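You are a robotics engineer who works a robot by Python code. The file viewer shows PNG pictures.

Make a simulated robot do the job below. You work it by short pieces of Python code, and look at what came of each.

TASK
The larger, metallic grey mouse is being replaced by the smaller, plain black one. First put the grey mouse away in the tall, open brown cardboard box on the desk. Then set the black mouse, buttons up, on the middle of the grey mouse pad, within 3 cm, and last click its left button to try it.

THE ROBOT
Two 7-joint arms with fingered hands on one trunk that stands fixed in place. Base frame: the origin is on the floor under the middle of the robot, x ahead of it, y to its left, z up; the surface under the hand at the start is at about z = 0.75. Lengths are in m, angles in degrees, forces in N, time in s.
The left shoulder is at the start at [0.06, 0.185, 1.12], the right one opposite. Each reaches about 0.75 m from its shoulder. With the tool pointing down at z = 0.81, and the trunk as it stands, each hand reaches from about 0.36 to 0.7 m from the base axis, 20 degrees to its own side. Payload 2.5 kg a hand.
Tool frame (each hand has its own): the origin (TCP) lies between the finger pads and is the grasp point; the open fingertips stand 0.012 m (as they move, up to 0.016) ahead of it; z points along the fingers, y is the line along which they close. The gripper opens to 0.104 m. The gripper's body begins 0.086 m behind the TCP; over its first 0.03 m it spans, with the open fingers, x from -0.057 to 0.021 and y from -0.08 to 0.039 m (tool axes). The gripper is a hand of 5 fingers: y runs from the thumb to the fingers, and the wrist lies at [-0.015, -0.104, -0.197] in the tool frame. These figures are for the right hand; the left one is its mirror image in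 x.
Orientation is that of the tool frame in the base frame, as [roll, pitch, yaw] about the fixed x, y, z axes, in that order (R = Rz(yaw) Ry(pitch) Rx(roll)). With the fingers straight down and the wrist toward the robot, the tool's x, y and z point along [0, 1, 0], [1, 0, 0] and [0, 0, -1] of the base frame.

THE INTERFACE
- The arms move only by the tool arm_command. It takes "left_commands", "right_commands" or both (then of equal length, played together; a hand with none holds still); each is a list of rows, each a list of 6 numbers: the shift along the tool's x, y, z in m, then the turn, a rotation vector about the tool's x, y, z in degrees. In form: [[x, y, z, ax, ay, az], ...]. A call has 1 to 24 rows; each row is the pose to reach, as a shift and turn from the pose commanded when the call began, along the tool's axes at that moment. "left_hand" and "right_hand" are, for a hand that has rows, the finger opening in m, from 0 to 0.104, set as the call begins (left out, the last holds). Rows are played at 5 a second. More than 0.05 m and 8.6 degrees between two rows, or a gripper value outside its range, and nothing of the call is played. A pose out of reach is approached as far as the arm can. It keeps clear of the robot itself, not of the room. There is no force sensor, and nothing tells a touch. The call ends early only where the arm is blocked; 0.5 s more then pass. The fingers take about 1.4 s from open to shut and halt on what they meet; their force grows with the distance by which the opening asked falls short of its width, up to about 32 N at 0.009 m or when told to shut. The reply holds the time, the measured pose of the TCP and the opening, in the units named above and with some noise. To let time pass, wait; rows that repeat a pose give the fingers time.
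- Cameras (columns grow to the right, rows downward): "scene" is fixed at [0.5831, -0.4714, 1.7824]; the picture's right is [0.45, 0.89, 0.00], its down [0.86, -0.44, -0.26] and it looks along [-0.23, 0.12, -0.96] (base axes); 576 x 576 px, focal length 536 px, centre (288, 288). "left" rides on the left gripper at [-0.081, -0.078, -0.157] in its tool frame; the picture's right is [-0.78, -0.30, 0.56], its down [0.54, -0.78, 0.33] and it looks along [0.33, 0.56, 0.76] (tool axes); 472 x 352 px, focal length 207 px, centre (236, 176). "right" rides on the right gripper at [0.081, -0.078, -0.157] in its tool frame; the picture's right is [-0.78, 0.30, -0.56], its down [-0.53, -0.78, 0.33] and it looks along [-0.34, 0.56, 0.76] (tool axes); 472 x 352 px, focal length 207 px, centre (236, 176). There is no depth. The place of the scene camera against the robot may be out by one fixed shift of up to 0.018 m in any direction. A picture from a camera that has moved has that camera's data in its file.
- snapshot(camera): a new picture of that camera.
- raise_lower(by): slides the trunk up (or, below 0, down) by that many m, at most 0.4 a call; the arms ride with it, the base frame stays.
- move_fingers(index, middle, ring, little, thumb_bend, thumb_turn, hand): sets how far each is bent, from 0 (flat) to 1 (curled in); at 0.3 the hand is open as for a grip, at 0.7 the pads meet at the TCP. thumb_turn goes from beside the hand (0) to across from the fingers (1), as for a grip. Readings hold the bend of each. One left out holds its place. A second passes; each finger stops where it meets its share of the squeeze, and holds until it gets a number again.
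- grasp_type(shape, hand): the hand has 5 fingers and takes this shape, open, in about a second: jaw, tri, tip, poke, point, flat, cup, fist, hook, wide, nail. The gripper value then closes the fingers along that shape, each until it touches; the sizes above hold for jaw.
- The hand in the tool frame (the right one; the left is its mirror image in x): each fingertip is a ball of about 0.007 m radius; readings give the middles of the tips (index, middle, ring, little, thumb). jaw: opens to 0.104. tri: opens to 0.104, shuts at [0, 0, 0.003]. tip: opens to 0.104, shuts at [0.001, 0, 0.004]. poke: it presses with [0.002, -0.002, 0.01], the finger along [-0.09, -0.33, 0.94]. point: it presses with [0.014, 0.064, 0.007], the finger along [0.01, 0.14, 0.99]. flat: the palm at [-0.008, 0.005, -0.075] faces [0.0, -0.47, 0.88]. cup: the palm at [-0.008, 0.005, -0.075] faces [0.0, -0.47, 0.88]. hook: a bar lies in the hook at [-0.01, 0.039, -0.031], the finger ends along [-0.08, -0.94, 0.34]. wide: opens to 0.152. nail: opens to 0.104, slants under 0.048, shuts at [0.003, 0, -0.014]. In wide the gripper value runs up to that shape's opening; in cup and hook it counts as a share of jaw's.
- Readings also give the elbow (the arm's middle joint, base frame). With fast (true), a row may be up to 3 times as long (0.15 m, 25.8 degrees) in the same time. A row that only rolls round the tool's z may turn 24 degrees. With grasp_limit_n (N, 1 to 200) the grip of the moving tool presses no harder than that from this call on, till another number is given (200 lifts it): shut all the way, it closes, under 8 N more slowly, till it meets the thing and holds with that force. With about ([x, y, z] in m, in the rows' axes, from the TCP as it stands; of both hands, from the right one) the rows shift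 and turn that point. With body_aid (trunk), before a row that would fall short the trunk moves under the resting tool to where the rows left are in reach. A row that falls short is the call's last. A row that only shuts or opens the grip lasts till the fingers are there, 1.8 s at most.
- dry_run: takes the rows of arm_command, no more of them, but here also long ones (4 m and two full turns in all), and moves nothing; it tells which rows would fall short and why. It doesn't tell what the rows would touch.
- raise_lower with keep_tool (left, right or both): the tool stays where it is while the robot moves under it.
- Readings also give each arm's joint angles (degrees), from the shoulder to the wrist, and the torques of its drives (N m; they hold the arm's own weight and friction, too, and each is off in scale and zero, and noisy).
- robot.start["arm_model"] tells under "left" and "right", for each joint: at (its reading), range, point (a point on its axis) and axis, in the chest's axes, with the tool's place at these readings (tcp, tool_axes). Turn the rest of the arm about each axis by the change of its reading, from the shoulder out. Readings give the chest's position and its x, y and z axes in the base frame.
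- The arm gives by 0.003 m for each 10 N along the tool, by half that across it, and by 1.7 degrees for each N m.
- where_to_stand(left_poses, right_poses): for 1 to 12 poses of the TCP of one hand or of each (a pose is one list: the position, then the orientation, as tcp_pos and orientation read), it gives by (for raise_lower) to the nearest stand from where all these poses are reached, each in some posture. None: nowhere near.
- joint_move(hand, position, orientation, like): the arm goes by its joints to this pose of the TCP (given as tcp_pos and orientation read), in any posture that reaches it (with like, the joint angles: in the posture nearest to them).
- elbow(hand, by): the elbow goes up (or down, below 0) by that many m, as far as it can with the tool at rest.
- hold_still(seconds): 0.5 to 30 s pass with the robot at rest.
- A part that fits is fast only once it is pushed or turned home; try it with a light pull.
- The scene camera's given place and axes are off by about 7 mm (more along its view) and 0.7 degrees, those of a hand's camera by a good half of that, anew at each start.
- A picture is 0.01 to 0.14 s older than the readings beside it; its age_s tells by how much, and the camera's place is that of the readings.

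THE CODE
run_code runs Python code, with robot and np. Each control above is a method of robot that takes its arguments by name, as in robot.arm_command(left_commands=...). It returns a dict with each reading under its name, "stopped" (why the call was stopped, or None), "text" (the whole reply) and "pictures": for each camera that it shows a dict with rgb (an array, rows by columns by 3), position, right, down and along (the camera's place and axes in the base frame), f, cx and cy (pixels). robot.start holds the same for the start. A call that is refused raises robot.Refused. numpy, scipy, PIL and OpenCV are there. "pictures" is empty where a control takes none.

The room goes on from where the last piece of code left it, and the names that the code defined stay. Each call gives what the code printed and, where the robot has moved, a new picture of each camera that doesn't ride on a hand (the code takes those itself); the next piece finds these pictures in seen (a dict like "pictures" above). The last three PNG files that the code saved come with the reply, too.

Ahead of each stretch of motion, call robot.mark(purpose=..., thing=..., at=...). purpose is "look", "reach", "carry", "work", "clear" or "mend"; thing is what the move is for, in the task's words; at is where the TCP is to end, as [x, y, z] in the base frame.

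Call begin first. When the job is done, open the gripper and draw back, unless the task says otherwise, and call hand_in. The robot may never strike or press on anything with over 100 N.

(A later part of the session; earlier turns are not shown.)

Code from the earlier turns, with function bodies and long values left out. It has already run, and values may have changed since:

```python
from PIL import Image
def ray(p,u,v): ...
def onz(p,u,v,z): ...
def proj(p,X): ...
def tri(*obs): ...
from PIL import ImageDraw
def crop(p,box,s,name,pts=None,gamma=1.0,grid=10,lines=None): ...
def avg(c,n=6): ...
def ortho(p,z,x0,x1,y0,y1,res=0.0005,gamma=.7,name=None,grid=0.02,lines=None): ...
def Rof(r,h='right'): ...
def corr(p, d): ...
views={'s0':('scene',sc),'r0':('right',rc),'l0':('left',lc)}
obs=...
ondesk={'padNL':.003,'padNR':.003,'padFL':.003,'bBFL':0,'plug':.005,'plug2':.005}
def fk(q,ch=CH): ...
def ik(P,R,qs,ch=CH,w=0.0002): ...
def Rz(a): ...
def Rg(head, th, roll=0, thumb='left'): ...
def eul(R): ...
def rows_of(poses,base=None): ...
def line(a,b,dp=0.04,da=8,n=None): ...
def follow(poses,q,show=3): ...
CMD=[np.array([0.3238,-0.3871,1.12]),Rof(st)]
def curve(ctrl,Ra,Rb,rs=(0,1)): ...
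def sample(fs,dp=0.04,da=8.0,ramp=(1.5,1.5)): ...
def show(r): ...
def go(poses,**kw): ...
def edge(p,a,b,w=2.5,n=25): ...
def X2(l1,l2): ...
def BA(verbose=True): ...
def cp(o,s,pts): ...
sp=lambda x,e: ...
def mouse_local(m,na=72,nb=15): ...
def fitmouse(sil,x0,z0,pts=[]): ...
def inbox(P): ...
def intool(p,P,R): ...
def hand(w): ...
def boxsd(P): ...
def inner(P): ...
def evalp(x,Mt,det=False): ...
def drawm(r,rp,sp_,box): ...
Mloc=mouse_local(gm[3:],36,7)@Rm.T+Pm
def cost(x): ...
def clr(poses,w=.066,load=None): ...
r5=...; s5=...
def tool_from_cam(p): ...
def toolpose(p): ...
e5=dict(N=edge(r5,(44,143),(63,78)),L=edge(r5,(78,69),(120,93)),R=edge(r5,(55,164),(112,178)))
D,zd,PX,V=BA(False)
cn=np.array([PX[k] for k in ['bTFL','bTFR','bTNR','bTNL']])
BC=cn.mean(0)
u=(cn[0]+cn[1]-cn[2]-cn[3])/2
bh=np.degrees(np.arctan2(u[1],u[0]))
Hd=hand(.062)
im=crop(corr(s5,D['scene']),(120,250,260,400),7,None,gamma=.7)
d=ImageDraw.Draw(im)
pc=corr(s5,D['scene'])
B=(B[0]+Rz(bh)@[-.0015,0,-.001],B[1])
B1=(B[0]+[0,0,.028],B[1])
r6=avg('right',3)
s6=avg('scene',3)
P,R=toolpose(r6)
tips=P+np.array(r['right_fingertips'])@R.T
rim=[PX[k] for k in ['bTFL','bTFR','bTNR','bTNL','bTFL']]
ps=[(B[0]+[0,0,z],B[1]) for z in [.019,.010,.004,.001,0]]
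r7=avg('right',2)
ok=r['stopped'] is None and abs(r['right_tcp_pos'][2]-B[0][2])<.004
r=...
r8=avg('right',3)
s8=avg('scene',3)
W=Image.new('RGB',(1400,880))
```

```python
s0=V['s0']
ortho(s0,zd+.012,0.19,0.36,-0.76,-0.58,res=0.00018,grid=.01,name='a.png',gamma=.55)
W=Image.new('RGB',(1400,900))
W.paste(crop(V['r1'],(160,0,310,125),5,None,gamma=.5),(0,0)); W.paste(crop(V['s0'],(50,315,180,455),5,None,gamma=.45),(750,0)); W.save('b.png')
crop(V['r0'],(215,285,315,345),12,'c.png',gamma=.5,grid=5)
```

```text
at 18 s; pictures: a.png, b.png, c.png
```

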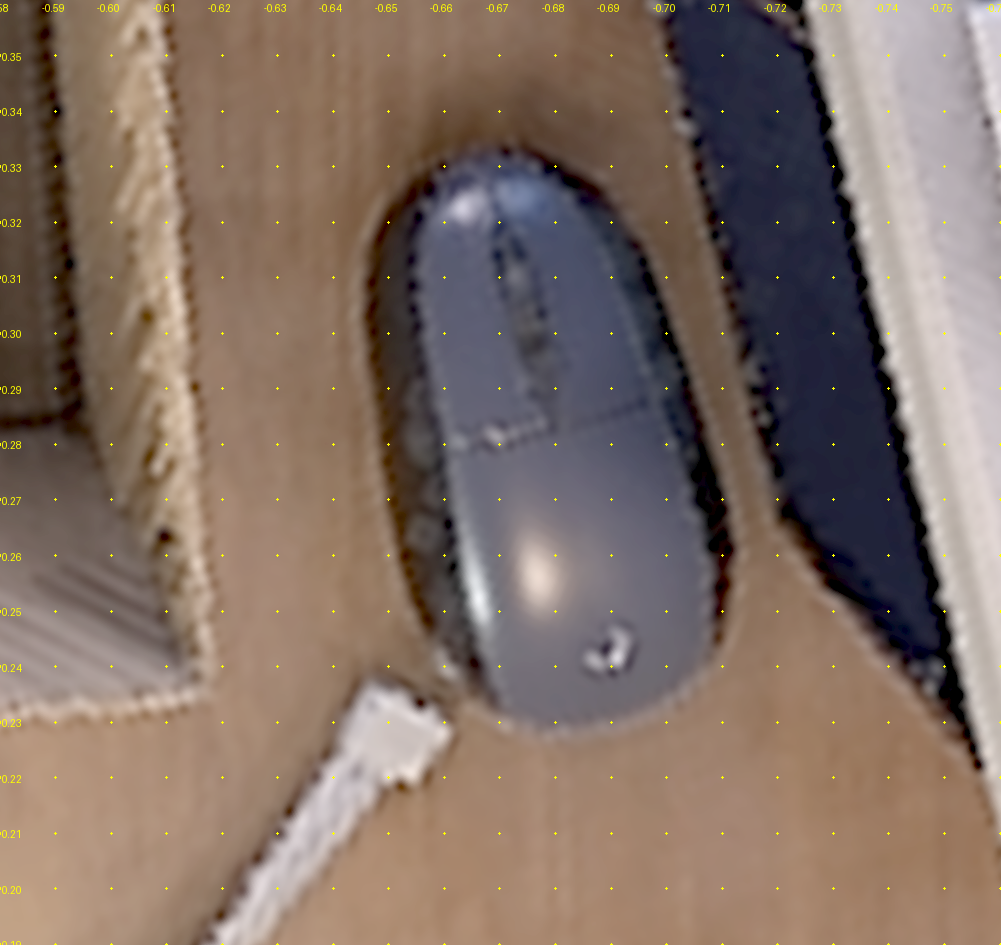

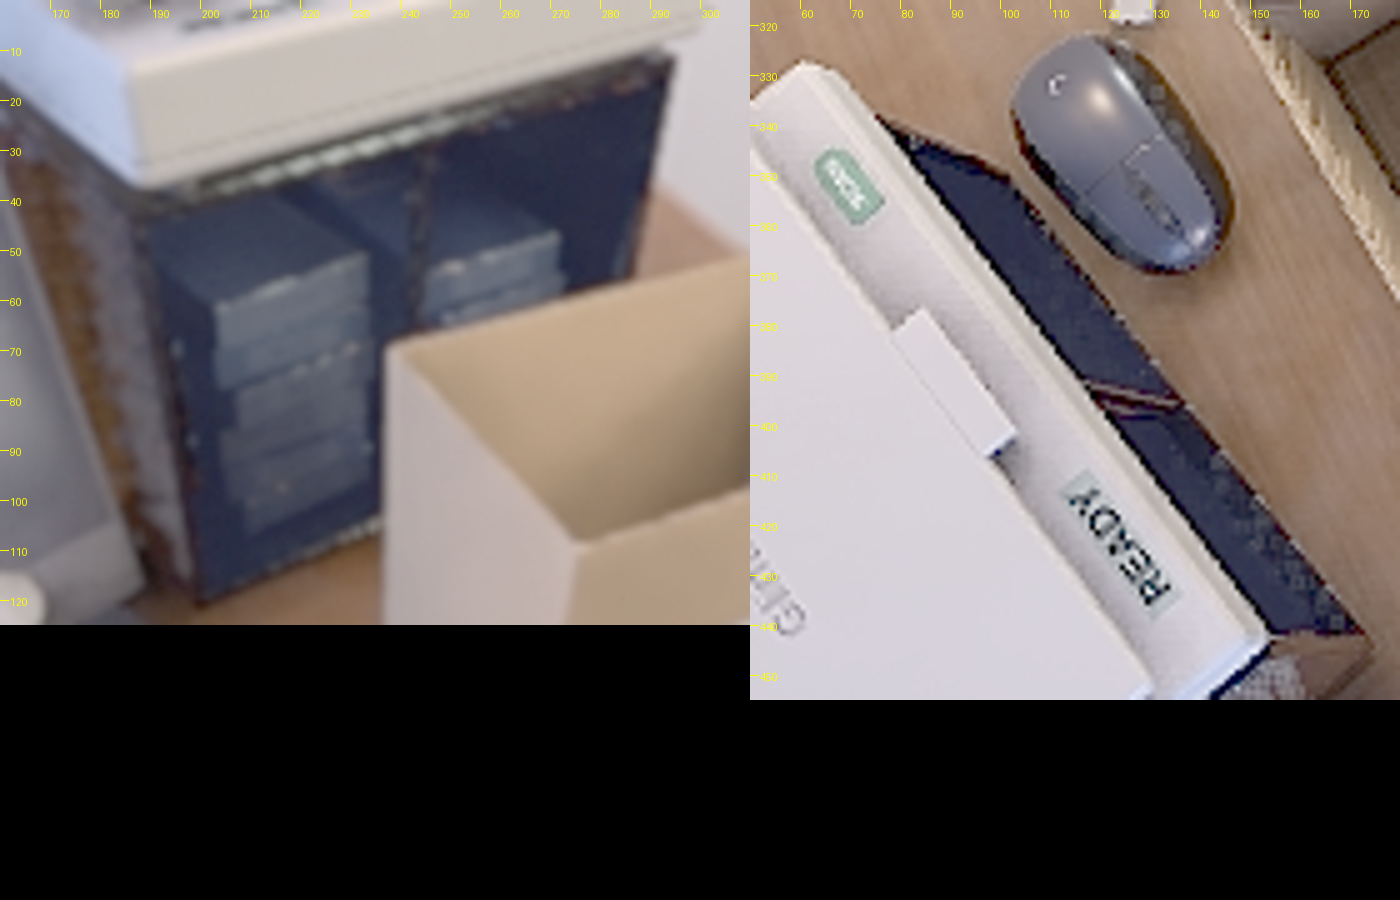

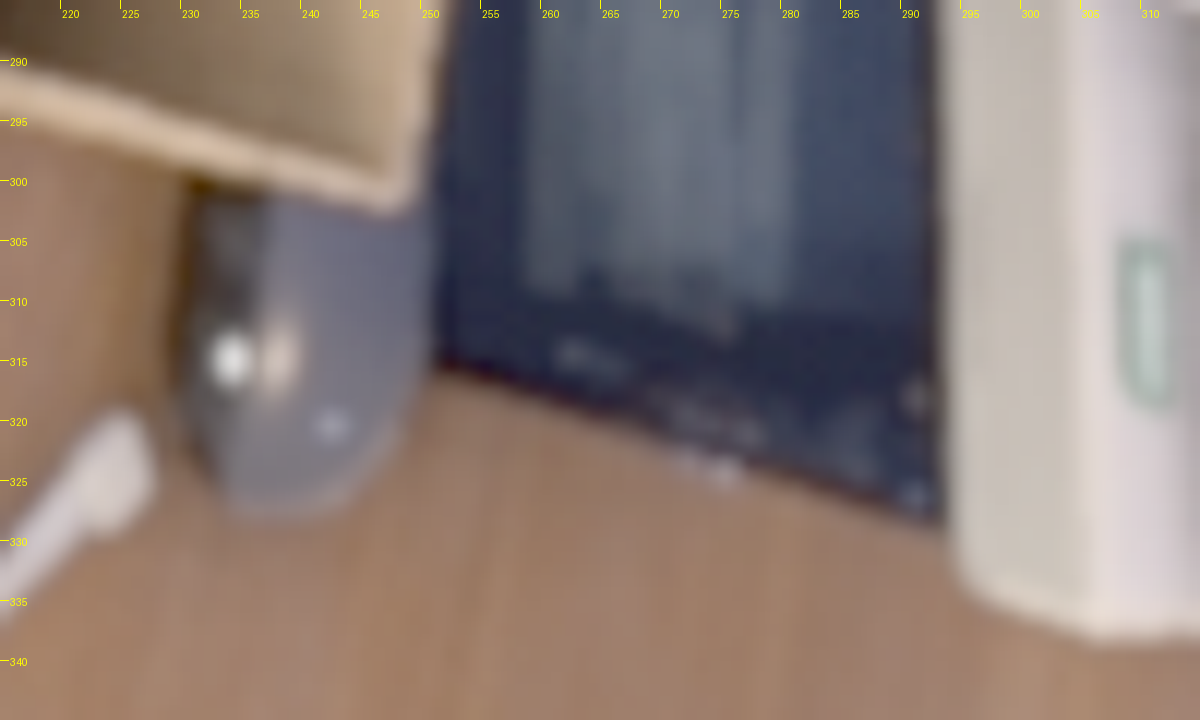

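```python
print('scanner bottom near',tri((V['r0'],295.5,334),(V['s0'],67,329.3),(V['r1'],299.5,5.5)))
print('scanner top near',tri((V['r0'],305.5,338.5),(V['s0'],60.5,327)))
print('scanner far',tri((V['s0'],153.5,442),(V['r1'],188,37.5)))
print('cab top near',tri((V['s0'],75.5,338),(V['r1'],295,11),(V['r0'],293.5,329)))
print('cab bottom near',onz(V['s0'],101.5,350.3,zd),onz(V['r0'],251,315.5,zd),PX['stF'],PX['logo'])
def oz(pts): return proj(V['s0'],np.array([[.36-b*.00018,-.58-a*.00018,zd+.012] for a,b in pts]))
silb={'s0':oz([(495,147),(420,182),(375,235),(364,320),(378,450),(405,575),(445,680),(500,728),(570,740),(660,718),(715,665),(733,560),(712,440),(680,320),(645,240),(580,178)]),
 'r0':cp((215,285),12,[(183,200),(172,320),(185,430),(235,510),(300,517),(370,470),(420,390),(433,300),(430,220)])}
bm=fitmouse(silb,[.282,-.677,10,.101,.06,.033,.06,.7,.85,.011,.05],zd,[PX['logo']]); print(bm)
def obb(P,c,h,a):
    q=np.abs((P-c)@Rz(a))-h; return np.linalg.norm(np.maximum(q,0),axis=1)+np.minimum(q.max(1),0)
CC=np.array([.2632,-.7228,zd]); ch=13.6
def obst(P):
    cab=obb(P,CC+Rz(ch)@[.116,-.11,.08],[.116,.11,.08],ch)
    scn=obb(P,CC+Rz(ch)@[.108,-.105,.18],[.116,.11,.027],ch)
    bx=obb(P,np.array([BC[0],BC[1],zd+.075]),[.0795,.05,.0755],bh)
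    return np.array([cab,scn,bx,P[:,2]-zd])
def clr2(poses,w,load=None):
    Hd=hand(w); Hd[-8:,:3]+=[.005,-.008,-.011]
    for P,R in poses:
        o=obst(Hd[:,:3]@R.T+P)-Hd[:,3]
        print(P,np.round(o.min(1),3),np.round(obst(load@R.T+P).min(1),3) if load is not None else '')
KM=np.array([bm[0],bm[1],zd]); kh=bm[2]
Rk=Rg(kh-14,25,-5); K=(KM+Rz(kh)@[-.034,.003,.019],Rk)
for w in [.08,.054]:
    t=w/2+.0075; print(w,(np.array([[.006,t,.005],[-.0105,t,.004],[-.027,t,0],[-.042,t,-.014],[0,-t,.003]])@Rk.T+K[0]-KM)@Rz(kh))
print('corner',(CC-KM)@Rz(kh))
KH=(K[0]+[-.035,.005,.075],Rk)
UP=(B[0]+[0,0,.085],B[1])
f1=curve([CMD[0],UP[0]],B[1],B[1]); f2=curve([UP[0],UP[0]+[0,0,.09],[0.20,-0.60,1.02],[0.19,-0.665,0.92],KH[0]],B[1],Rk,rs=(.08,.85))
ps=sample([f1,f2],dp=.035,da=8.2); print(len(ps)); clr2(ps,.08); clr2([K],.08)
print(robot.dry_run(right_commands=rows_of(ps[:23]+[K]))['text'])
```

```text
scanner bottom near (array([ 0.2565, -0.7201,  0.9184]), [array([0.1, 0.2]), array([0. , 1.3]), array([ 1.1, -0.1])])
scanner top near (array([ 0.2551, -0.7201,  0.9436]), [array([-0.1, -0.2]), array([-0.1, -0.1])])
scanner far (array([ 0.4852, -0.6655,  0.9177]), [array([0.1, 0.2]), array([ 0.2, -0.1])])
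cab top near (array([ 0.2681, -0.7166,  0.9117]), [array([-2.3, -1.5]), array([0.3, 0.3]), array([-0.7, -2.7])])
cab bottom near [ 0.2638 -0.7234  0.7502] [ 0.2651 -0.7311  0.7502] [ 0.4872 -0.6693  0.7508] [ 0.2477 -0.6859  0.7783]
8.314256913931585
[ 0.2813 -0.6769 12.5808  0.1053  0.0588  0.0316  0.0639  0.7496  0.8599  0.0187 -0.0538]
0.08 [[-0.0399 -0.0447  0.0208]
 [-0.0548 -0.0409  0.0147]
 [-0.0709 -0.0366  0.0113]
 [-0.0895 -0.0307  0.0176]
 [-0.0197  0.0479  0.0125]]
0.054 [[-0.0363 -0.0323  0.0197]
 [-0.0512 -0.0285  0.0137]
 [-0.0673 -0.0241  0.0103]
 [-0.0859 -0.0182  0.0166]
 [-0.0233  0.0355  0.0136]]
corner [-0.0277 -0.0409  0.    ]
19
[ 0.3644 -0.5476  0.8519] [ 0.105  0.1   -0.051  0.082] 
[ 0.3644 -0.5476  0.8863] [ 0.106  0.1   -0.035  0.116] 
[ 0.3644 -0.5476  0.9212] [0.115 0.1   0.    0.151] 
[ 0.3566 -0.5503  0.9493] [0.125 0.101 0.028 0.178] 
[ 0.3452 -0.5546  0.9634] [0.126 0.099 0.04  0.191] 
[ 0.3319 -0.56    0.9732] [0.125 0.096 0.048 0.199] 
[ 0.3153 -0.5673  0.9803] [0.123 0.093 0.054 0.205] 
[ 0.2991 -0.5751  0.9837] [0.12  0.087 0.059 0.207] 
[ 0.2813 -0.5845  0.9839] [0.113 0.079 0.065 0.207] 
[ 0.2656 -0.5939  0.9812] [0.105 0.071 0.069 0.205] 
[ 0.2497 -0.6047  0.9751] [0.093 0.06  0.073 0.199] 
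[ 0.2357 -0.6156  0.966 ] [0.08  0.048 0.075 0.191] 
[ 0.2249 -0.6257  0.9553] [0.07  0.039 0.075 0.182] 
[ 0.2157 -0.6364  0.9414] [0.058 0.034 0.074 0.17 ] 
[ 0.2097 -0.6457  0.9269] [0.047 0.033 0.072 0.157] 
[ 0.2058 -0.655   0.9096] [0.044 0.035 0.068 0.142] 
[ 0.2048 -0.6626  0.8928] [0.048 0.039 0.065 0.128] 
[ 0.2082 -0.6729  0.8612] [0.043 0.044 0.064 0.096] 
[ 0.2125 -0.6764  0.8442] [0.039 0.045 0.062 0.079] 
[ 0.2475 -0.6814  0.7692] [0.005 0.054 0.026 0.004] 
every row is in reach
right fingertips at the last pose, as now bent (base frame): [[0.252, -0.726, 0.771], [0.237, -0.727, 0.764], [0.22, -0.725, 0.761], [0.201, -0.723, 0.767], [0.252, -0.633, 0.763]]
at 18 s; pictures: scene
```

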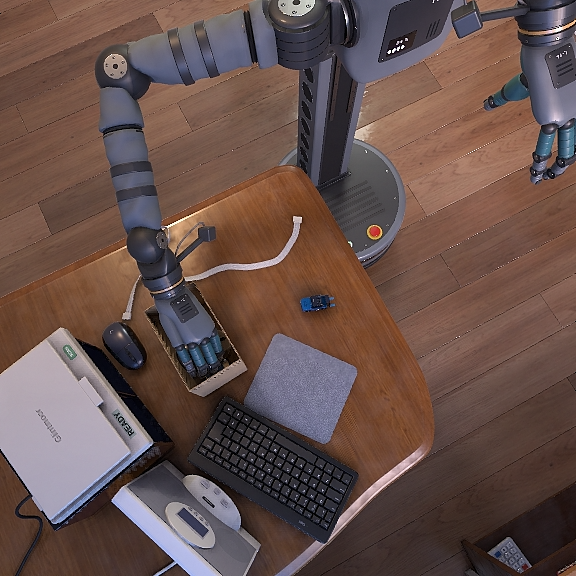

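```python
UP=(B[0]+[0,0,.095],B[1])
f1=curve([CMD[0],UP[0]],B[1],B[1]); f2=curve([UP[0],UP[0]+[0,0,.08],[0.20,-0.60,1.02],[0.19,-0.665,0.92],KH[0]],B[1],Rk,rs=(.08,.85))
ps=sample([f1,f2],dp=.033,da=8.2,ramp=(3,2)); print(len(ps))
d=robot.dry_run(right_commands=rows_of(ps)); print(d['text'])
if 'every row is in reach' in d['text']:
    robot.mark(purpose='reach',thing='black mouse',at=K[0].tolist())
    r=go(ps); R9=r
    r9=avg('right'); s9=avg('scene'); views['r9']=('right',r9)
    KW=mouse_local(bm[3:],36,7)@Rz(kh).T+KM
    crop(corr(r9,D['right']),(0,0,472,352),3,'a.png',gamma=.6,grid=20,pts=list(KW[108:144])+rim+[CC,CC+[0,0,.16],PX['plug'],PX['logo']])
    crop(corr(s9,D['scene']),(80,240,270,410),6,'b.png',gamma=.55,pts=rim)
```

```text
21
every row is in reach
right fingertips at the last pose, as now bent (base frame): [[0.217, -0.721, 0.846], [0.202, -0.722, 0.839], [0.185, -0.72, 0.836], [0.166, -0.719, 0.842], [0.217, -0.629, 0.838]]
stopped None
clock 23.0
right_tcp_pos [0.2128, -0.6765, 0.8442]
right_orientation [175.3, -25.0, -1.5]
right_grip_width 0.0799
right_bend [0.4, 0.4, 0.4, 0.42, 0.39, 0.99]
right_fingertips [[0.0058, 0.0466, 0.0041], [-0.0111, 0.0458, 0.0035], [-0.0275, 0.0463, 0.001], [-0.0423, 0.0441, -0.0126], [0.0001, -0.0471, 0.0033]]
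right_joint angles [112.4, 129.9, -117.6, 94.0, 38.8, -45.5, 87.5]
right_joint torques [-1.04, -3.48, 5.57, 1.25, -0.68, 0.59, -0.02]
chest position [0.0013, -0.0033, 1.1224]
cmd [ 0.2125 -0.6764  0.8442] [175.     -25.      -1.4192] err [ 0.0003 -0.0001  0.    ] [ 0.2718 -0.0069  0.046 ]
at 23 s; pictures: scene, a.png, b.png
```

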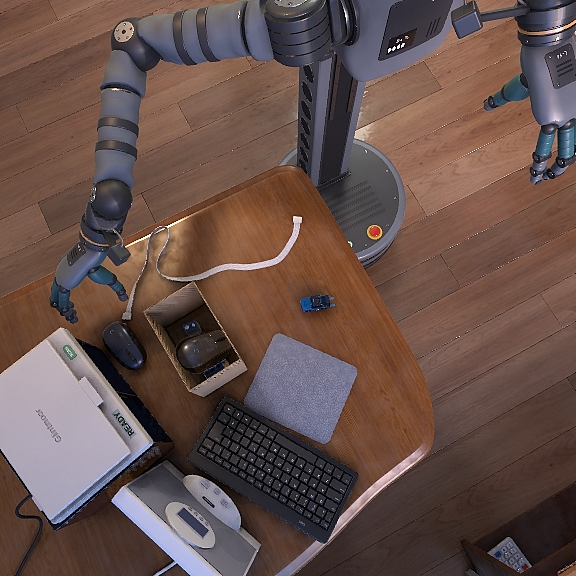

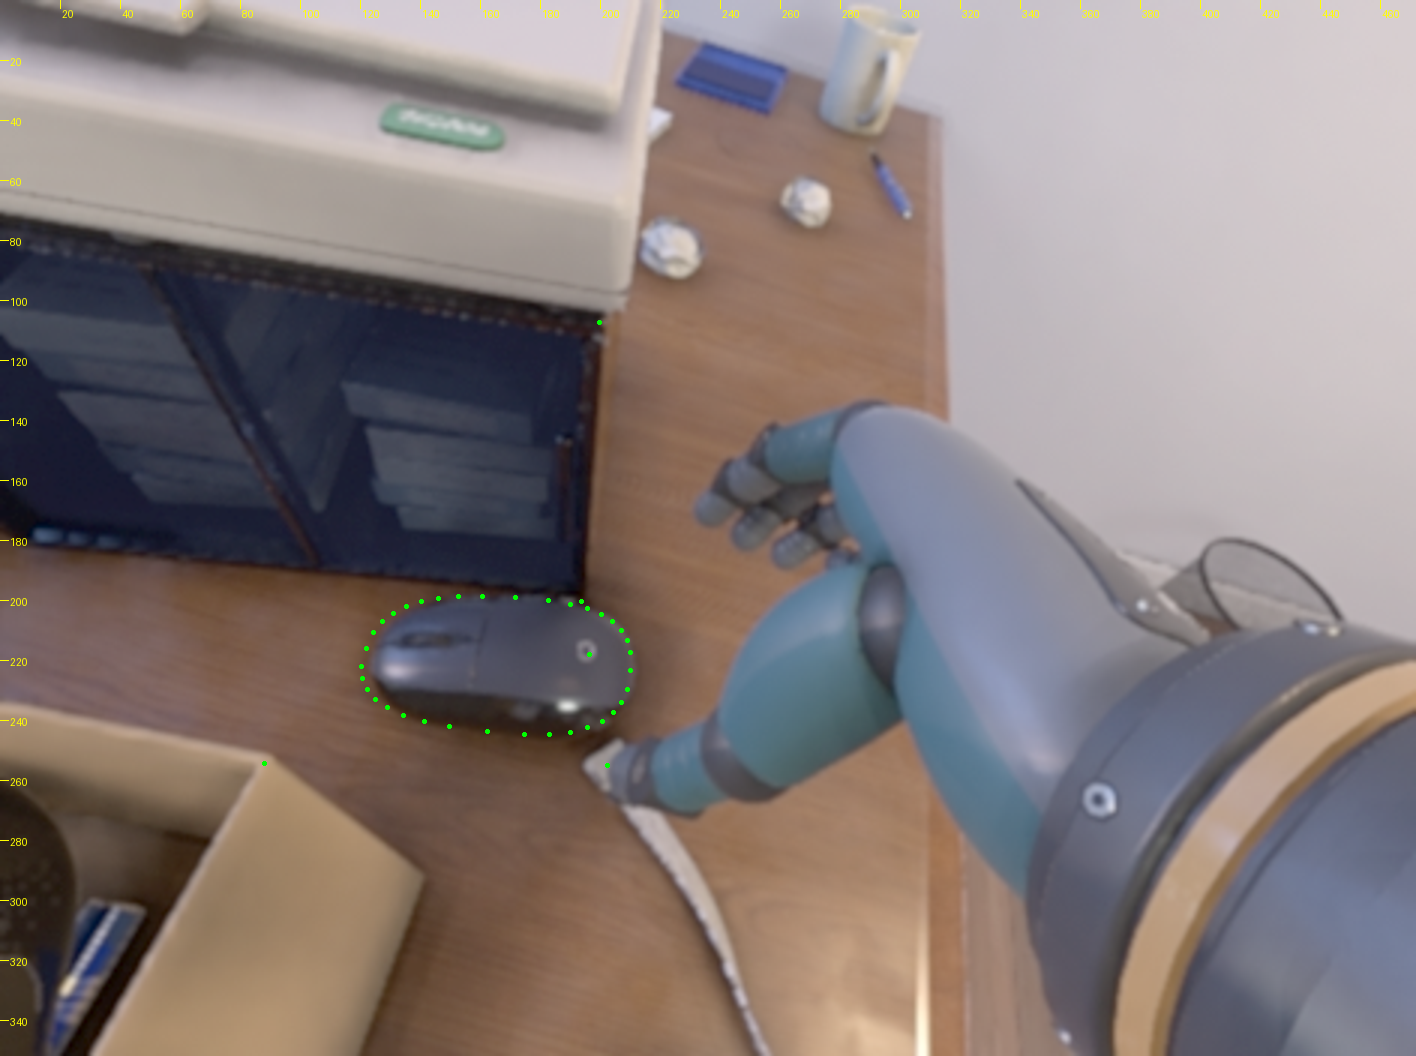

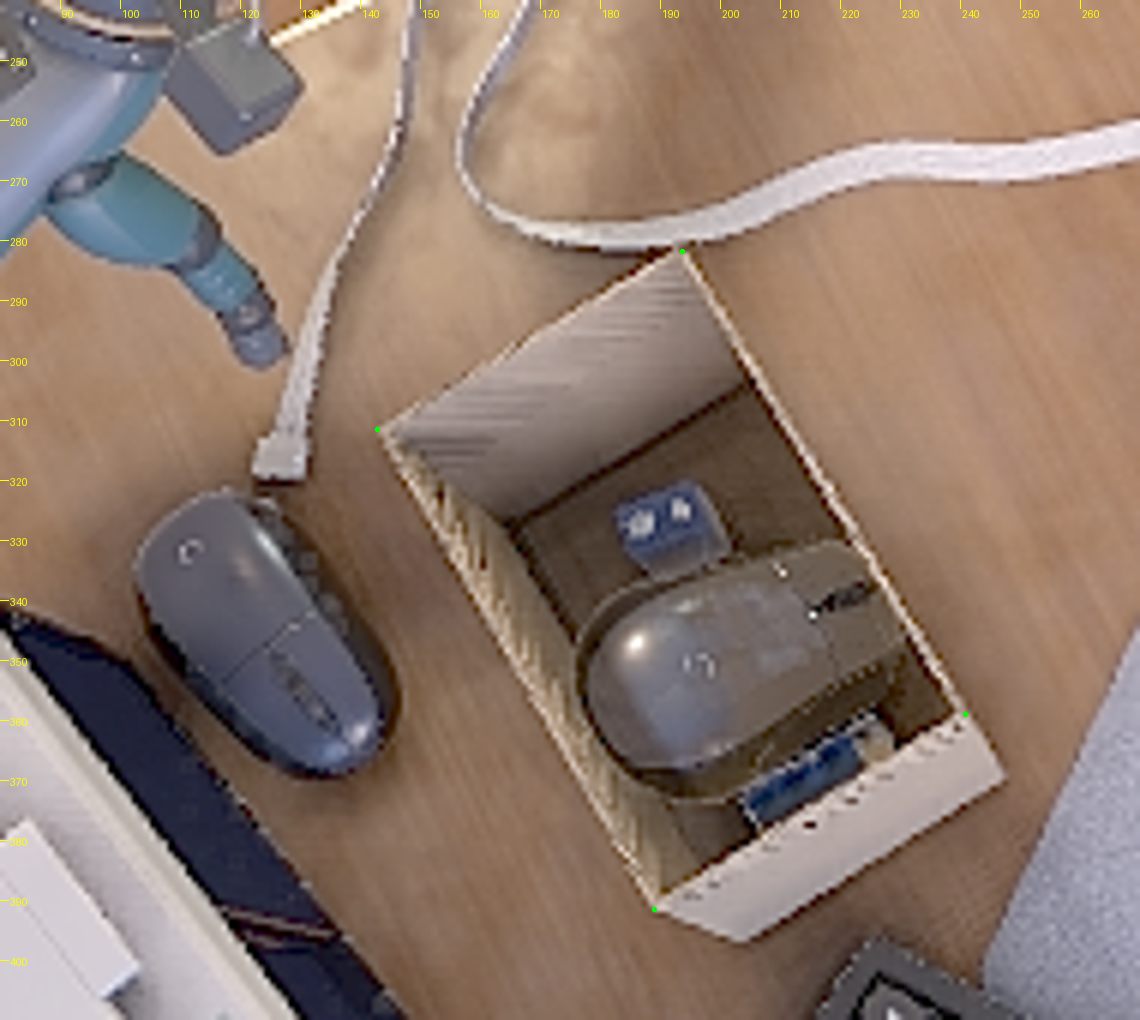

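```python
crop(r9,(110,180,230,270),11,'a.png',gamma=.45,grid=5)
crop(s9,(95,312,155,377),16,'b.png',gamma=.45,grid=5)
crop(r9,(160,90,230,210),8,'c.png',gamma=.4,grid=5)
```

```text
at 23 s; pictures: a.png, b.png, c.png
```

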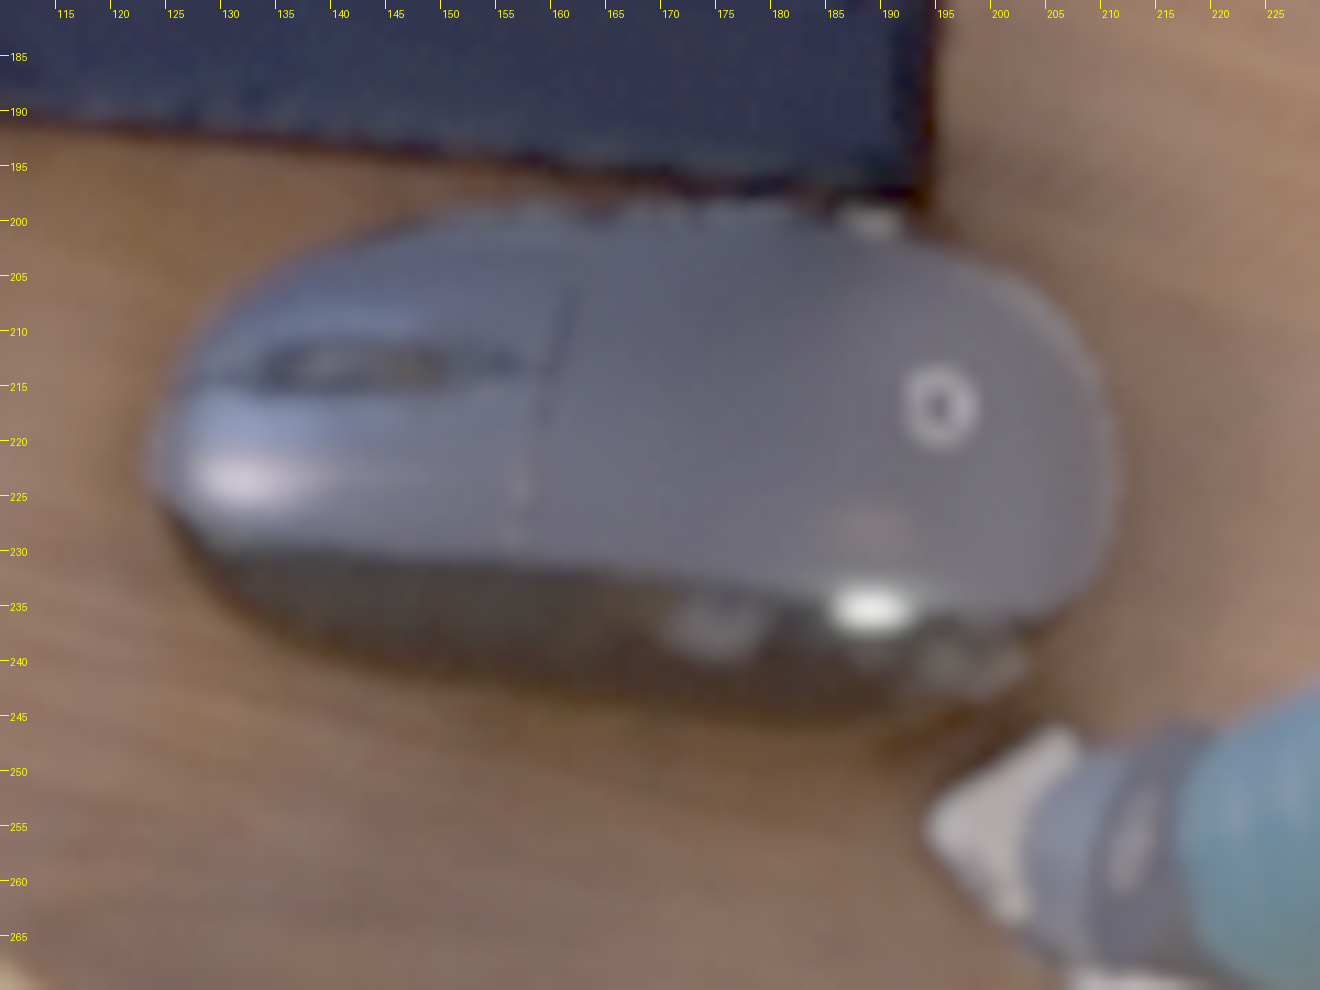

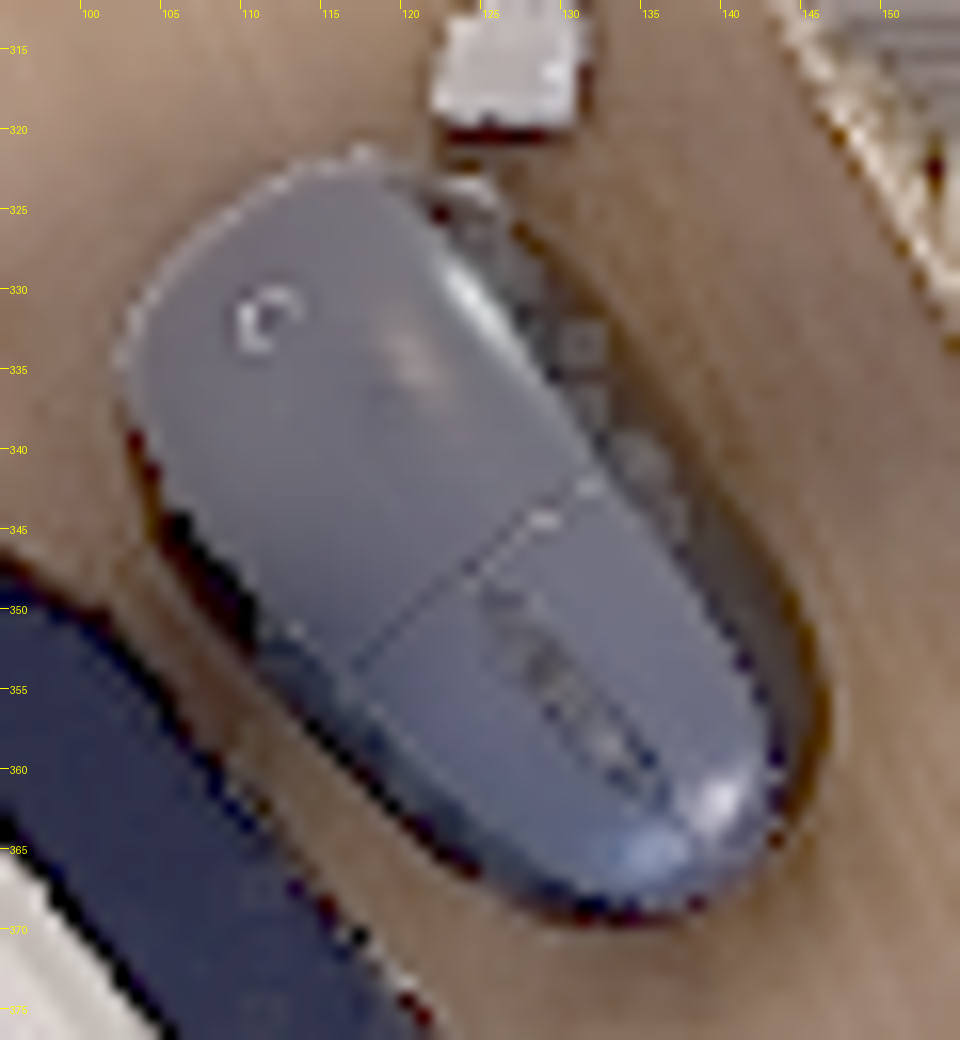

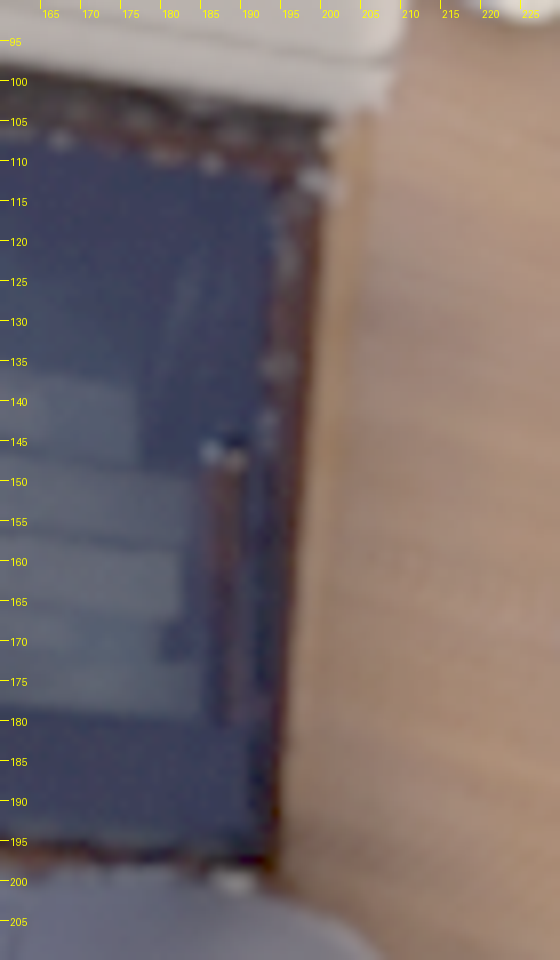

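```python
obs['logo'].append(('r9',195.5,217)); obs['logo'][0]=('s0',111.8,331.8)
obs['kseam']=[('r9',160.3,213.5),('s0',124.3,347.7)]
obs['corner']=[('r9',194,198.7),('s0',101.5,350.3)]; ondesk['corner']=0.001
obs['bTNR'].append(('r9',89,251.5)); obs['bBNR']=[('r9',142,292),('r5',83,324.5)]; ondesk['bBNR']=0
obs['scan'].append(('r9',147.7,42))
obs['plugc']=[('r9',194.5,255),('s0',130.7,319.8)]
D,zd,PX,V=BA(False); print(D,zd,{k:PX[k] for k in ['logo','kseam','corner','bTNR','bBNR','scan','plugc']})
print([(n,np.round(proj(V['r9'],PX[n])-o[1:],1)) for n in obs for o in obs[n] if o[0]=='r9'])
silb['r9']=cp((110,180),11,[(145,470),(190,345),(260,275),(400,222),(520,203),(750,200),(900,230),(1030,290),(1100,370),(1122,480),(1095,590),(1020,680),(900,718),(780,725),(560,700),(350,670),(240,620),(175,540)])
silb['s0']=cp((95,312),16,[(345,158),(220,220),(135,320),(120,390),(160,540),(260,680),(430,855),(560,922),(680,918),(790,835),(830,720),(790,580),(650,360),(540,240),(470,180)])
bm=fitmouse(silb,[.281,-.677,12,.103,.059,.032,.06,.75,.85,.014,.05],zd,[PX['logo'],PX['kseam']]); print(bm)
KM=np.array([bm[0],bm[1],zd]); kh=bm[2]; CC=PX['corner'].copy(); CC[2]=zd
print('corner',(CC-KM)@Rz(kh),'seam',(PX['kseam']-KM)@Rz(kh),'logo',(PX['logo']-KM)@Rz(kh),'plugc',(PX['plugc']-KM)@Rz(kh))
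KD=mouse_local(bm[3:],360,81)
for s in [-.048,-.044,-.04,-.035,-.03,-.02,-.01,.01,.03,.04]:
    q=KD[abs(KD[:,0]-s)<.001]; print(s,'top %.3f'%q[:,2].max(),[round(float(q[abs(q[:,2]-h)<.002][:,1].max()),4) if (abs(q[:,2]-h)<.002).any() else 0 for h in [.004,.008,.012,.016,.02,.024,.028]])
crop(V['r9'],(110,180,230,270),11,'a.png',gamma=.45,grid=5,pts=list((mouse_local(bm[3:],36,7)@Rz(kh).T+KM)[72:180])+[CC])
```

```text
{'scene': array([-0.002 , -0.0144, -0.0046, -0.0046, -0.0021,  0.0122]), 'right': array([ 0.0034,  0.0014, -0.006 , -0.0113, -0.0016,  0.0035]), 'left': array([-0.0005,  0.0013,  0.0002, -0.0042,  0.0013,  0.0068])} 0.748708773668317 {'logo': array([ 0.2487, -0.686 ,  0.7792]), 'kseam': array([ 0.289 , -0.6763,  0.7819]), 'corner': array([ 0.264 , -0.7248,  0.7497]), 'bTNR': array([ 0.2791, -0.5995,  0.8994]), 'bBNR': array([ 0.2778, -0.5987,  0.7482]), 'scan': array([ 0.3018, -0.7213,  0.9489]), 'plugc': array([ 0.2363, -0.6492,  0.7556])}
[('bTNR', array([ 0.1, -0. ])), ('logo', array([ 0.3, -0. ])), ('scan', array([-0.1,  0. ])), ('kseam', array([ 0. , -0.1])), ('corner', array([-0. ,  0.1])), ('bBNR', array([-0.5,  0.2])), ('plugc', array([-0.,  0.]))]
22.506875067860975
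[ 0.2802 -0.679  13.0841  0.1064  0.0585  0.0339  0.0769  0.7745  0.8336  0.0096  0.0179]
corner [-0.0261 -0.041   0.    ] seam [0.0092 0.0006 0.0332] logo [-0.0322  0.0002  0.0305] plugc [-0.036   0.0389  0.0069]
-0.048 top 0.023 [0.0176, 0.0187, 0.0187, 0.0181, 0.0154, 0.01, 0]
-0.044 top 0.026 [0.0214, 0.0221, 0.0221, 0.0215, 0.0198, 0.0165, 0.006]
-0.04 top 0.028 [0.0236, 0.0243, 0.0243, 0.024, 0.0227, 0.0199, 0.0144]
-0.035 top 0.030 [0.0259, 0.0263, 0.0263, 0.026, 0.0247, 0.0227, 0.0187]
-0.03 top 0.032 [0.0273, 0.0277, 0.0277, 0.0274, 0.0264, 0.0244, 0.0209]
-0.02 top 0.033 [0.0287, 0.0292, 0.0292, 0.0289, 0.0279, 0.0263, 0.0233]
-0.01 top 0.034 [0.0291, 0.0295, 0.0295, 0.0292, 0.0283, 0.0268, 0.0234]
0.01 top 0.034 [0.0283, 0.0287, 0.0287, 0.0284, 0.0275, 0.0261, 0.0228]
0.03 top 0.031 [0.0251, 0.0254, 0.0254, 0.0252, 0.0242, 0.022, 0.0185]
0.04 top 0.027 [0.0211, 0.0216, 0.0216, 0.0214, 0.0202, 0.0172, 0.0113]
at 23 s; pictures: a.png
```

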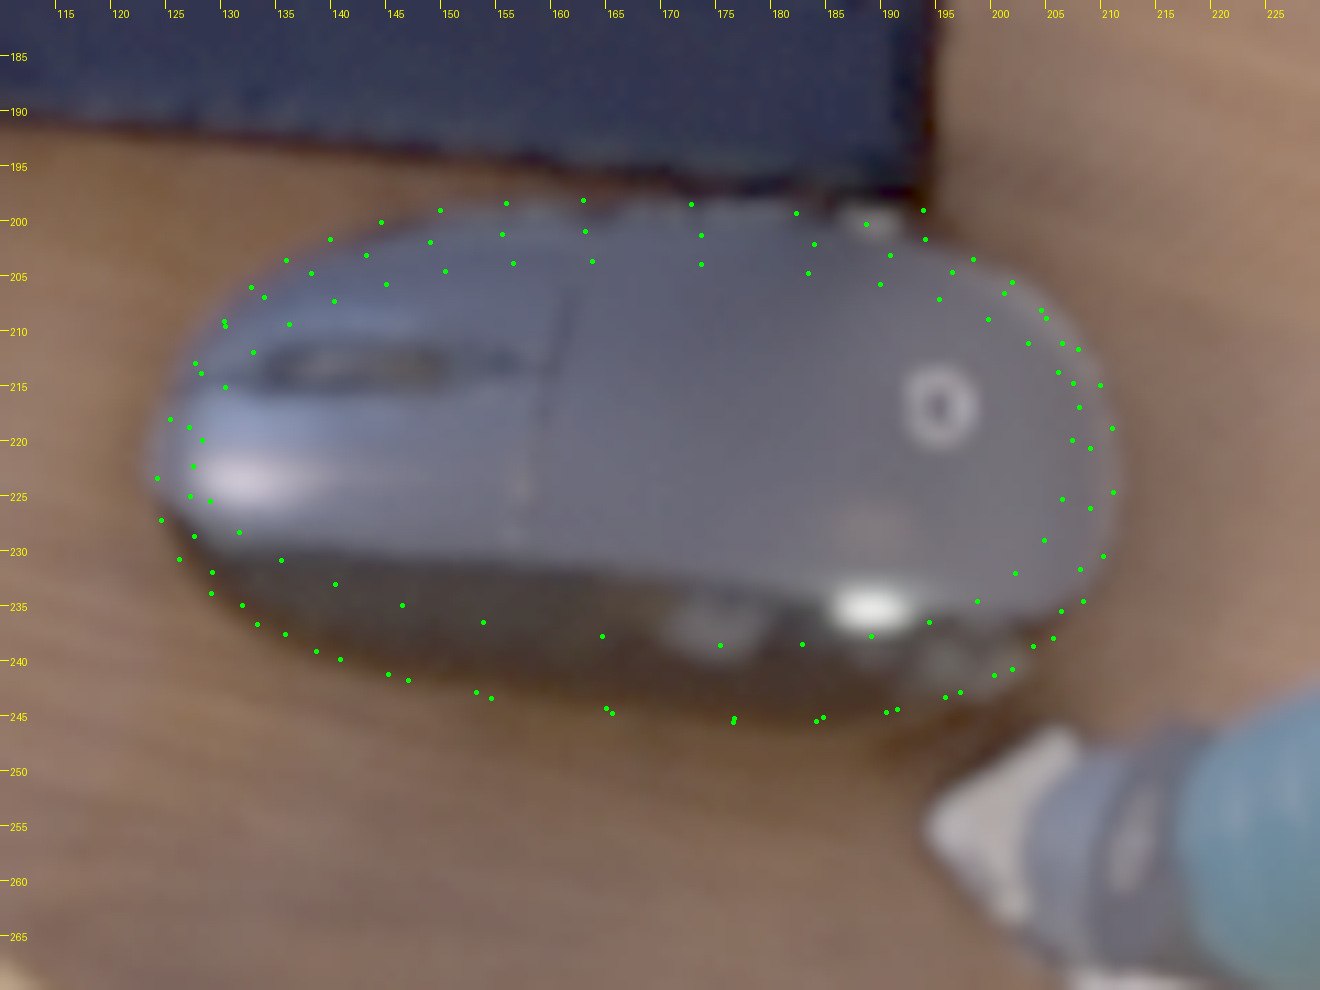

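```python
zd=0.7495; KM[2]=zd; CC[2]=zd; ch=13.9
Rk=Rg(kh-12,25,-4); K=(KM+Rz(kh)@[-.0325,.002,.0178],Rk)
for w in [.076,.054]:
    t=w/2+.0075; print(w,(np.array([[.006,t,.0045],[-.0105,t,.004],[-.0275,t,0.0005],[-.042,t,-.013],[0,-t,.003]])@Rk.T+K[0]-KM)@Rz(kh))
ps=sample(curve([CMD[0],K[0]+[-.008,0,.035],K[0]],CMD[1],Rk,rs=(0,.6)),dp=.022,ramp=(1,3)); clr2(ps,.076)
d=robot.dry_run(right_commands=rows_of(ps)); print(d['text'])
if 'every row is in reach' in d['text']:
    robot.mark(purpose='reach',thing='black mouse',at=K[0].tolist())
    r=go(ps,right_hand=.076); R10=r
    r10=avg('right',4); s10=avg('scene',4)
    P,R=toolpose(r10); tips=P+np.array(r['right_fingertips'])@R.T; print((tips-KM)@Rz(kh))
    KW=mouse_local(bm[3:],36,7)@Rz(kh).T+KM
    crop(corr(r10,D['right']),(100,120,320,300),6,'a.png',gamma=.5,pts=list(KW[108:144])+list(tips),lines=[np.array([CC,CC+[0,0,.1]])])
    crop(corr(s10,D['scene']),(60,270,170,380),9,'b.png',gamma=.55,pts=list(tips))
```

```text
0.076 [[-0.0361 -0.044   0.0191]
 [-0.051  -0.0408  0.0126]
 [-0.0674 -0.037   0.0086]
 [-0.0857 -0.0322  0.0147]
 [-0.0206  0.0457  0.0122]]
0.054 [[-0.0335 -0.0333  0.0184]
 [-0.0484 -0.0301  0.0119]
 [-0.0648 -0.0263  0.0079]
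 [-0.0831 -0.0215  0.014 ]
 [-0.0232  0.035   0.0129]]
[ 0.2193 -0.6783  0.8334] [0.032 0.043 0.058 0.069] 
[ 0.229  -0.6809  0.8165] [0.022 0.04  0.052 0.052] 
[ 0.2374 -0.6829  0.799 ] [0.013 0.039 0.048 0.034] 
[ 0.2435 -0.684   0.7834] [0.007 0.044 0.044 0.018] 
[ 0.2468 -0.6843  0.7726] [0.004 0.051 0.033 0.008] 
[ 0.2481 -0.6844  0.7673] [0.003 0.054 0.028 0.002] 
every row is in reach
right fingertips at the last pose, as now bent (base frame): [[0.255, -0.729, 0.769], [0.24, -0.729, 0.762], [0.224, -0.729, 0.758], [0.204, -0.728, 0.764], [0.25, -0.636, 0.762]]
stopped None
clock 24.7
right_tcp_pos [0.2487, -0.6843, 0.767]
right_orientation [176.0, -25.0, 1.1]
right_grip_width 0.0775
right_bend [0.41, 0.41, 0.41, 0.43, 0.39, 0.99]
right_fingertips [[0.0063, 0.0452, 0.0038], [-0.0105, 0.045, 0.0045], [-0.0275, 0.0463, 0.001], [-0.0421, 0.0438, -0.0129], [-0.0006, -0.0461, 0.003]]
right_joint angles [127.5, 122.5, -140.5, 77.9, 32.9, -33.7, 92.8]
right_joint torques [-0.03, -6.39, 4.46, 1.24, -0.38, 0.35, -0.02]
chest position [0.0013, -0.0029, 1.1221]
cmd [ 0.2481 -0.6844  0.7673] [176.     -25.       1.0841] err [ 0.0006  0.0001 -0.0003] [-0.     -0.      0.0159]
[[-0.0347 -0.0433  0.0203]
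 [-0.0493 -0.04    0.0126]
 [-0.0661 -0.0376  0.0086]
 [-0.084  -0.0303  0.0149]
 [-0.0198  0.0467  0.0125]]
at 25 s; pictures: scene, a.png, b.png
```

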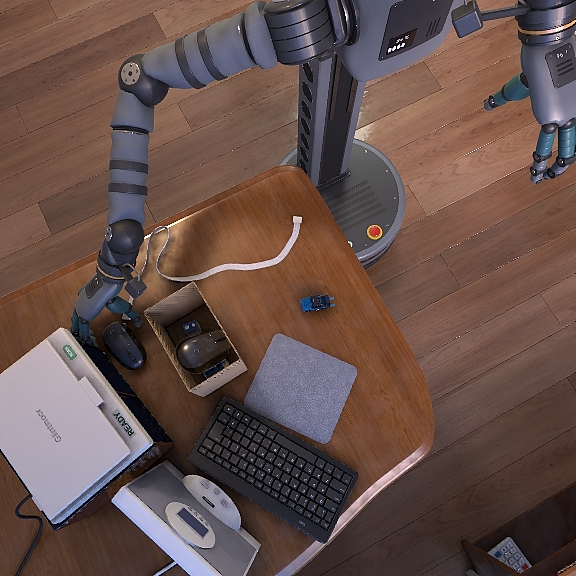

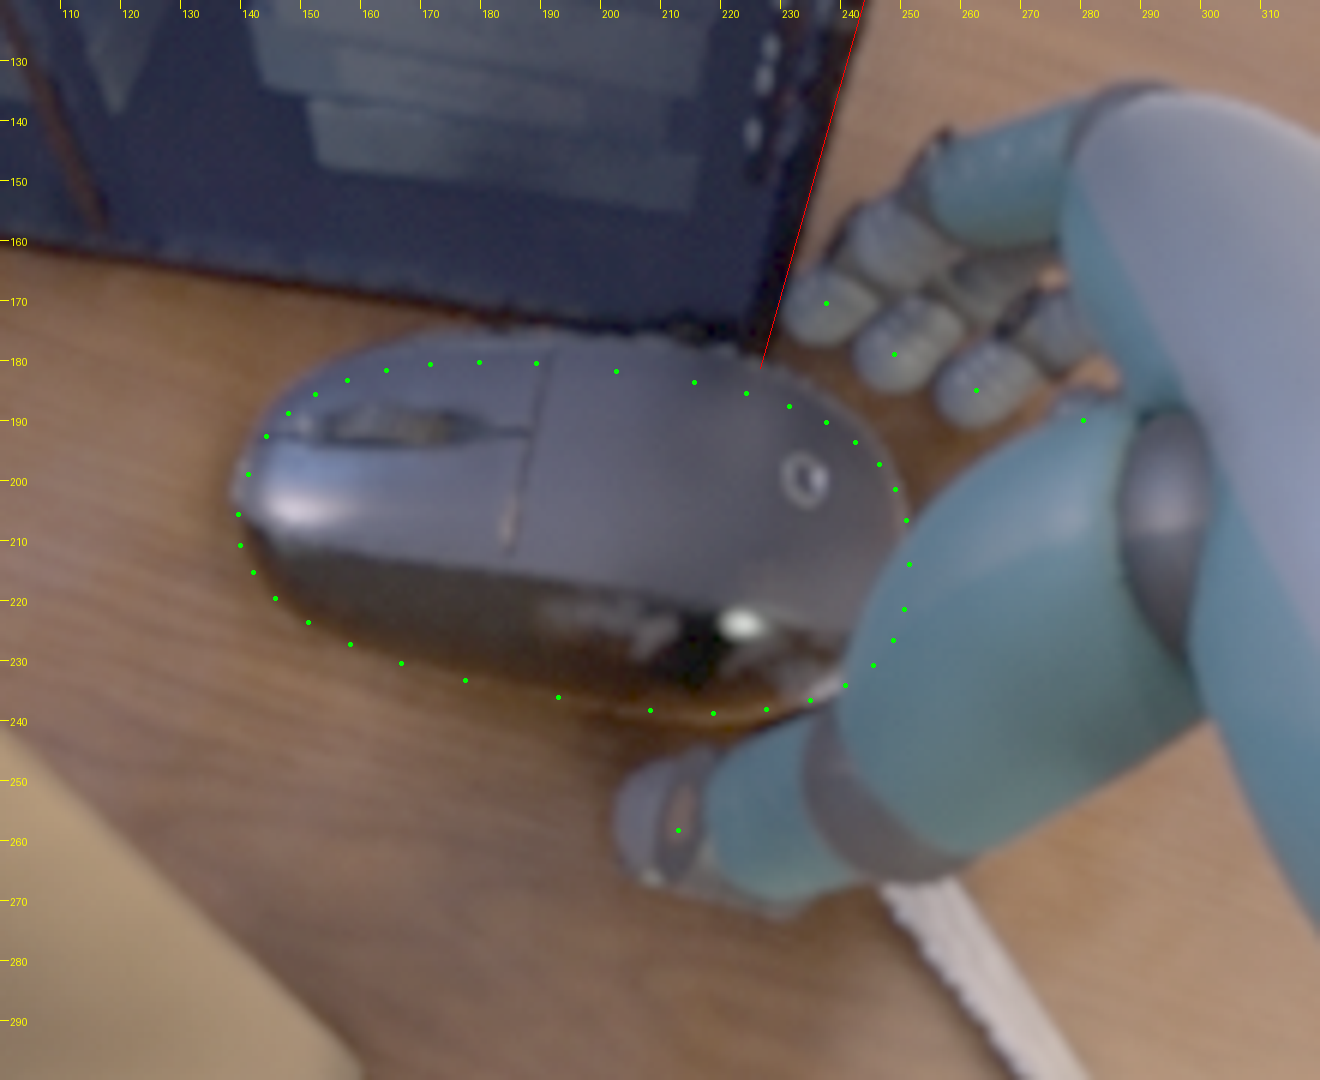

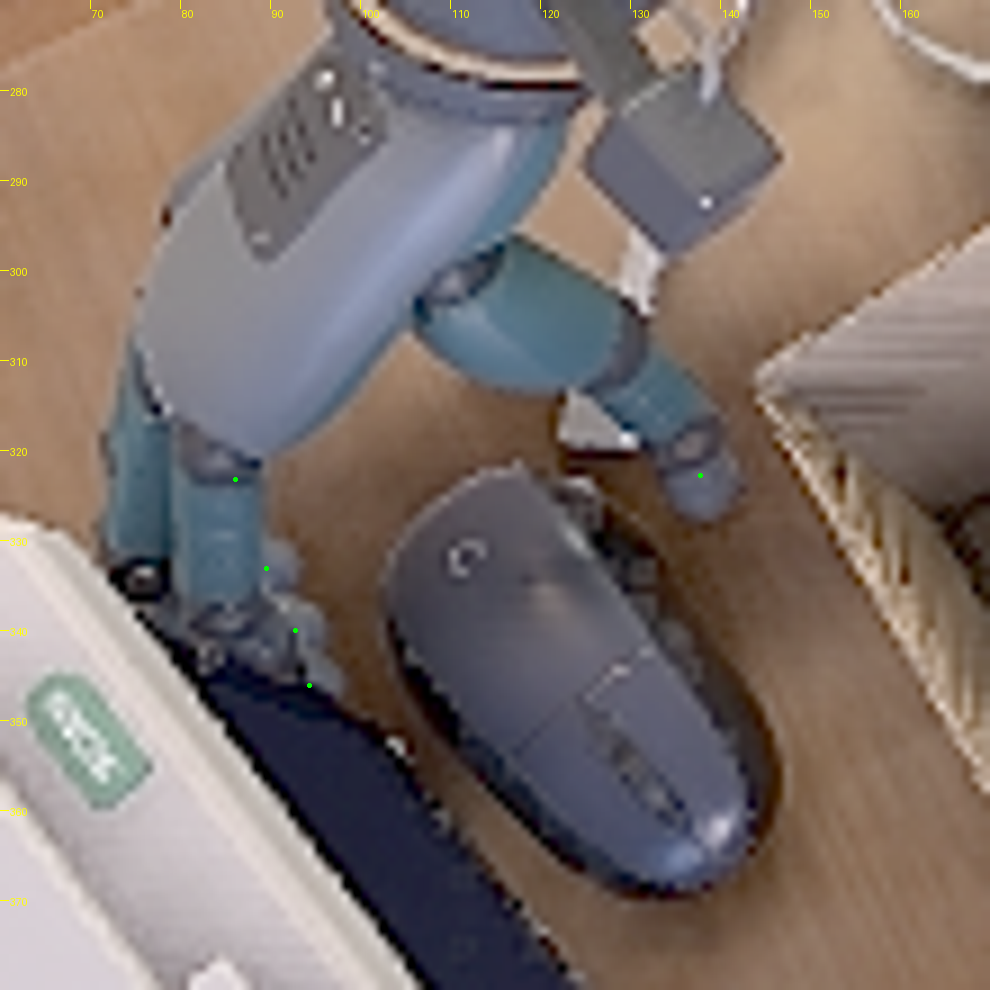

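```python
r=go([K]*2,right_hand=.040,grasp_limit_n=7.5); R11=r
r11=avg('right',4); s11=avg('scene',4)
P,R=toolpose(r11); tips=P+np.array(r['right_fingertips'])@R.T; print((tips-KM)@Rz(kh))
crop(corr(r11,D['right']),(100,120,320,300),6,'a.png',gamma=.5,pts=list(KW[108:144])+list(tips),lines=[np.array([CC,CC+[0,0,.1]])])
crop(corr(s11,D['scene']),(60,270,170,380),9,'b.png',gamma=.55,pts=list(tips))
```

```text
stopped None
clock 26.0
right_tcp_pos [0.2495, -0.6842, 0.7675]
right_orientation [175.8, -25.0, 1.3]
right_grip_width 0.0497
right_bend [0.51, 0.54, 0.53, 0.56, 0.51, 1.0]
right_fingertips [[0.0061, 0.0316, 0.0041], [-0.0112, 0.0289, 0.0025], [-0.0273, 0.0287, 0.0001], [-0.0421, 0.0282, -0.0121], [-0.0008, -0.0352, 0.0028]]
right_joint angles [127.4, 122.4, -140.3, 78.0, 32.7, -33.8, 92.7]
right_joint torques [-0.82, -5.62, 3.47, 1.6, 0.01, 0.19, -0.01]
chest position [0.0019, -0.0026, 1.1233]
cmd [ 0.2481 -0.6844  0.7673] [176.     -25.       1.0841] err [0.0014 0.0002 0.0002] [-0.1812 -0.0038  0.1314]
[[-0.0315 -0.0304  0.0191]
 [-0.0469 -0.0243  0.0132]
 [-0.0621 -0.0208  0.0085]
 [-0.08   -0.0156  0.0133]
 [-0.0226  0.0359  0.0131]]
at 26 s; pictures: scene, a.png, b.png
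```

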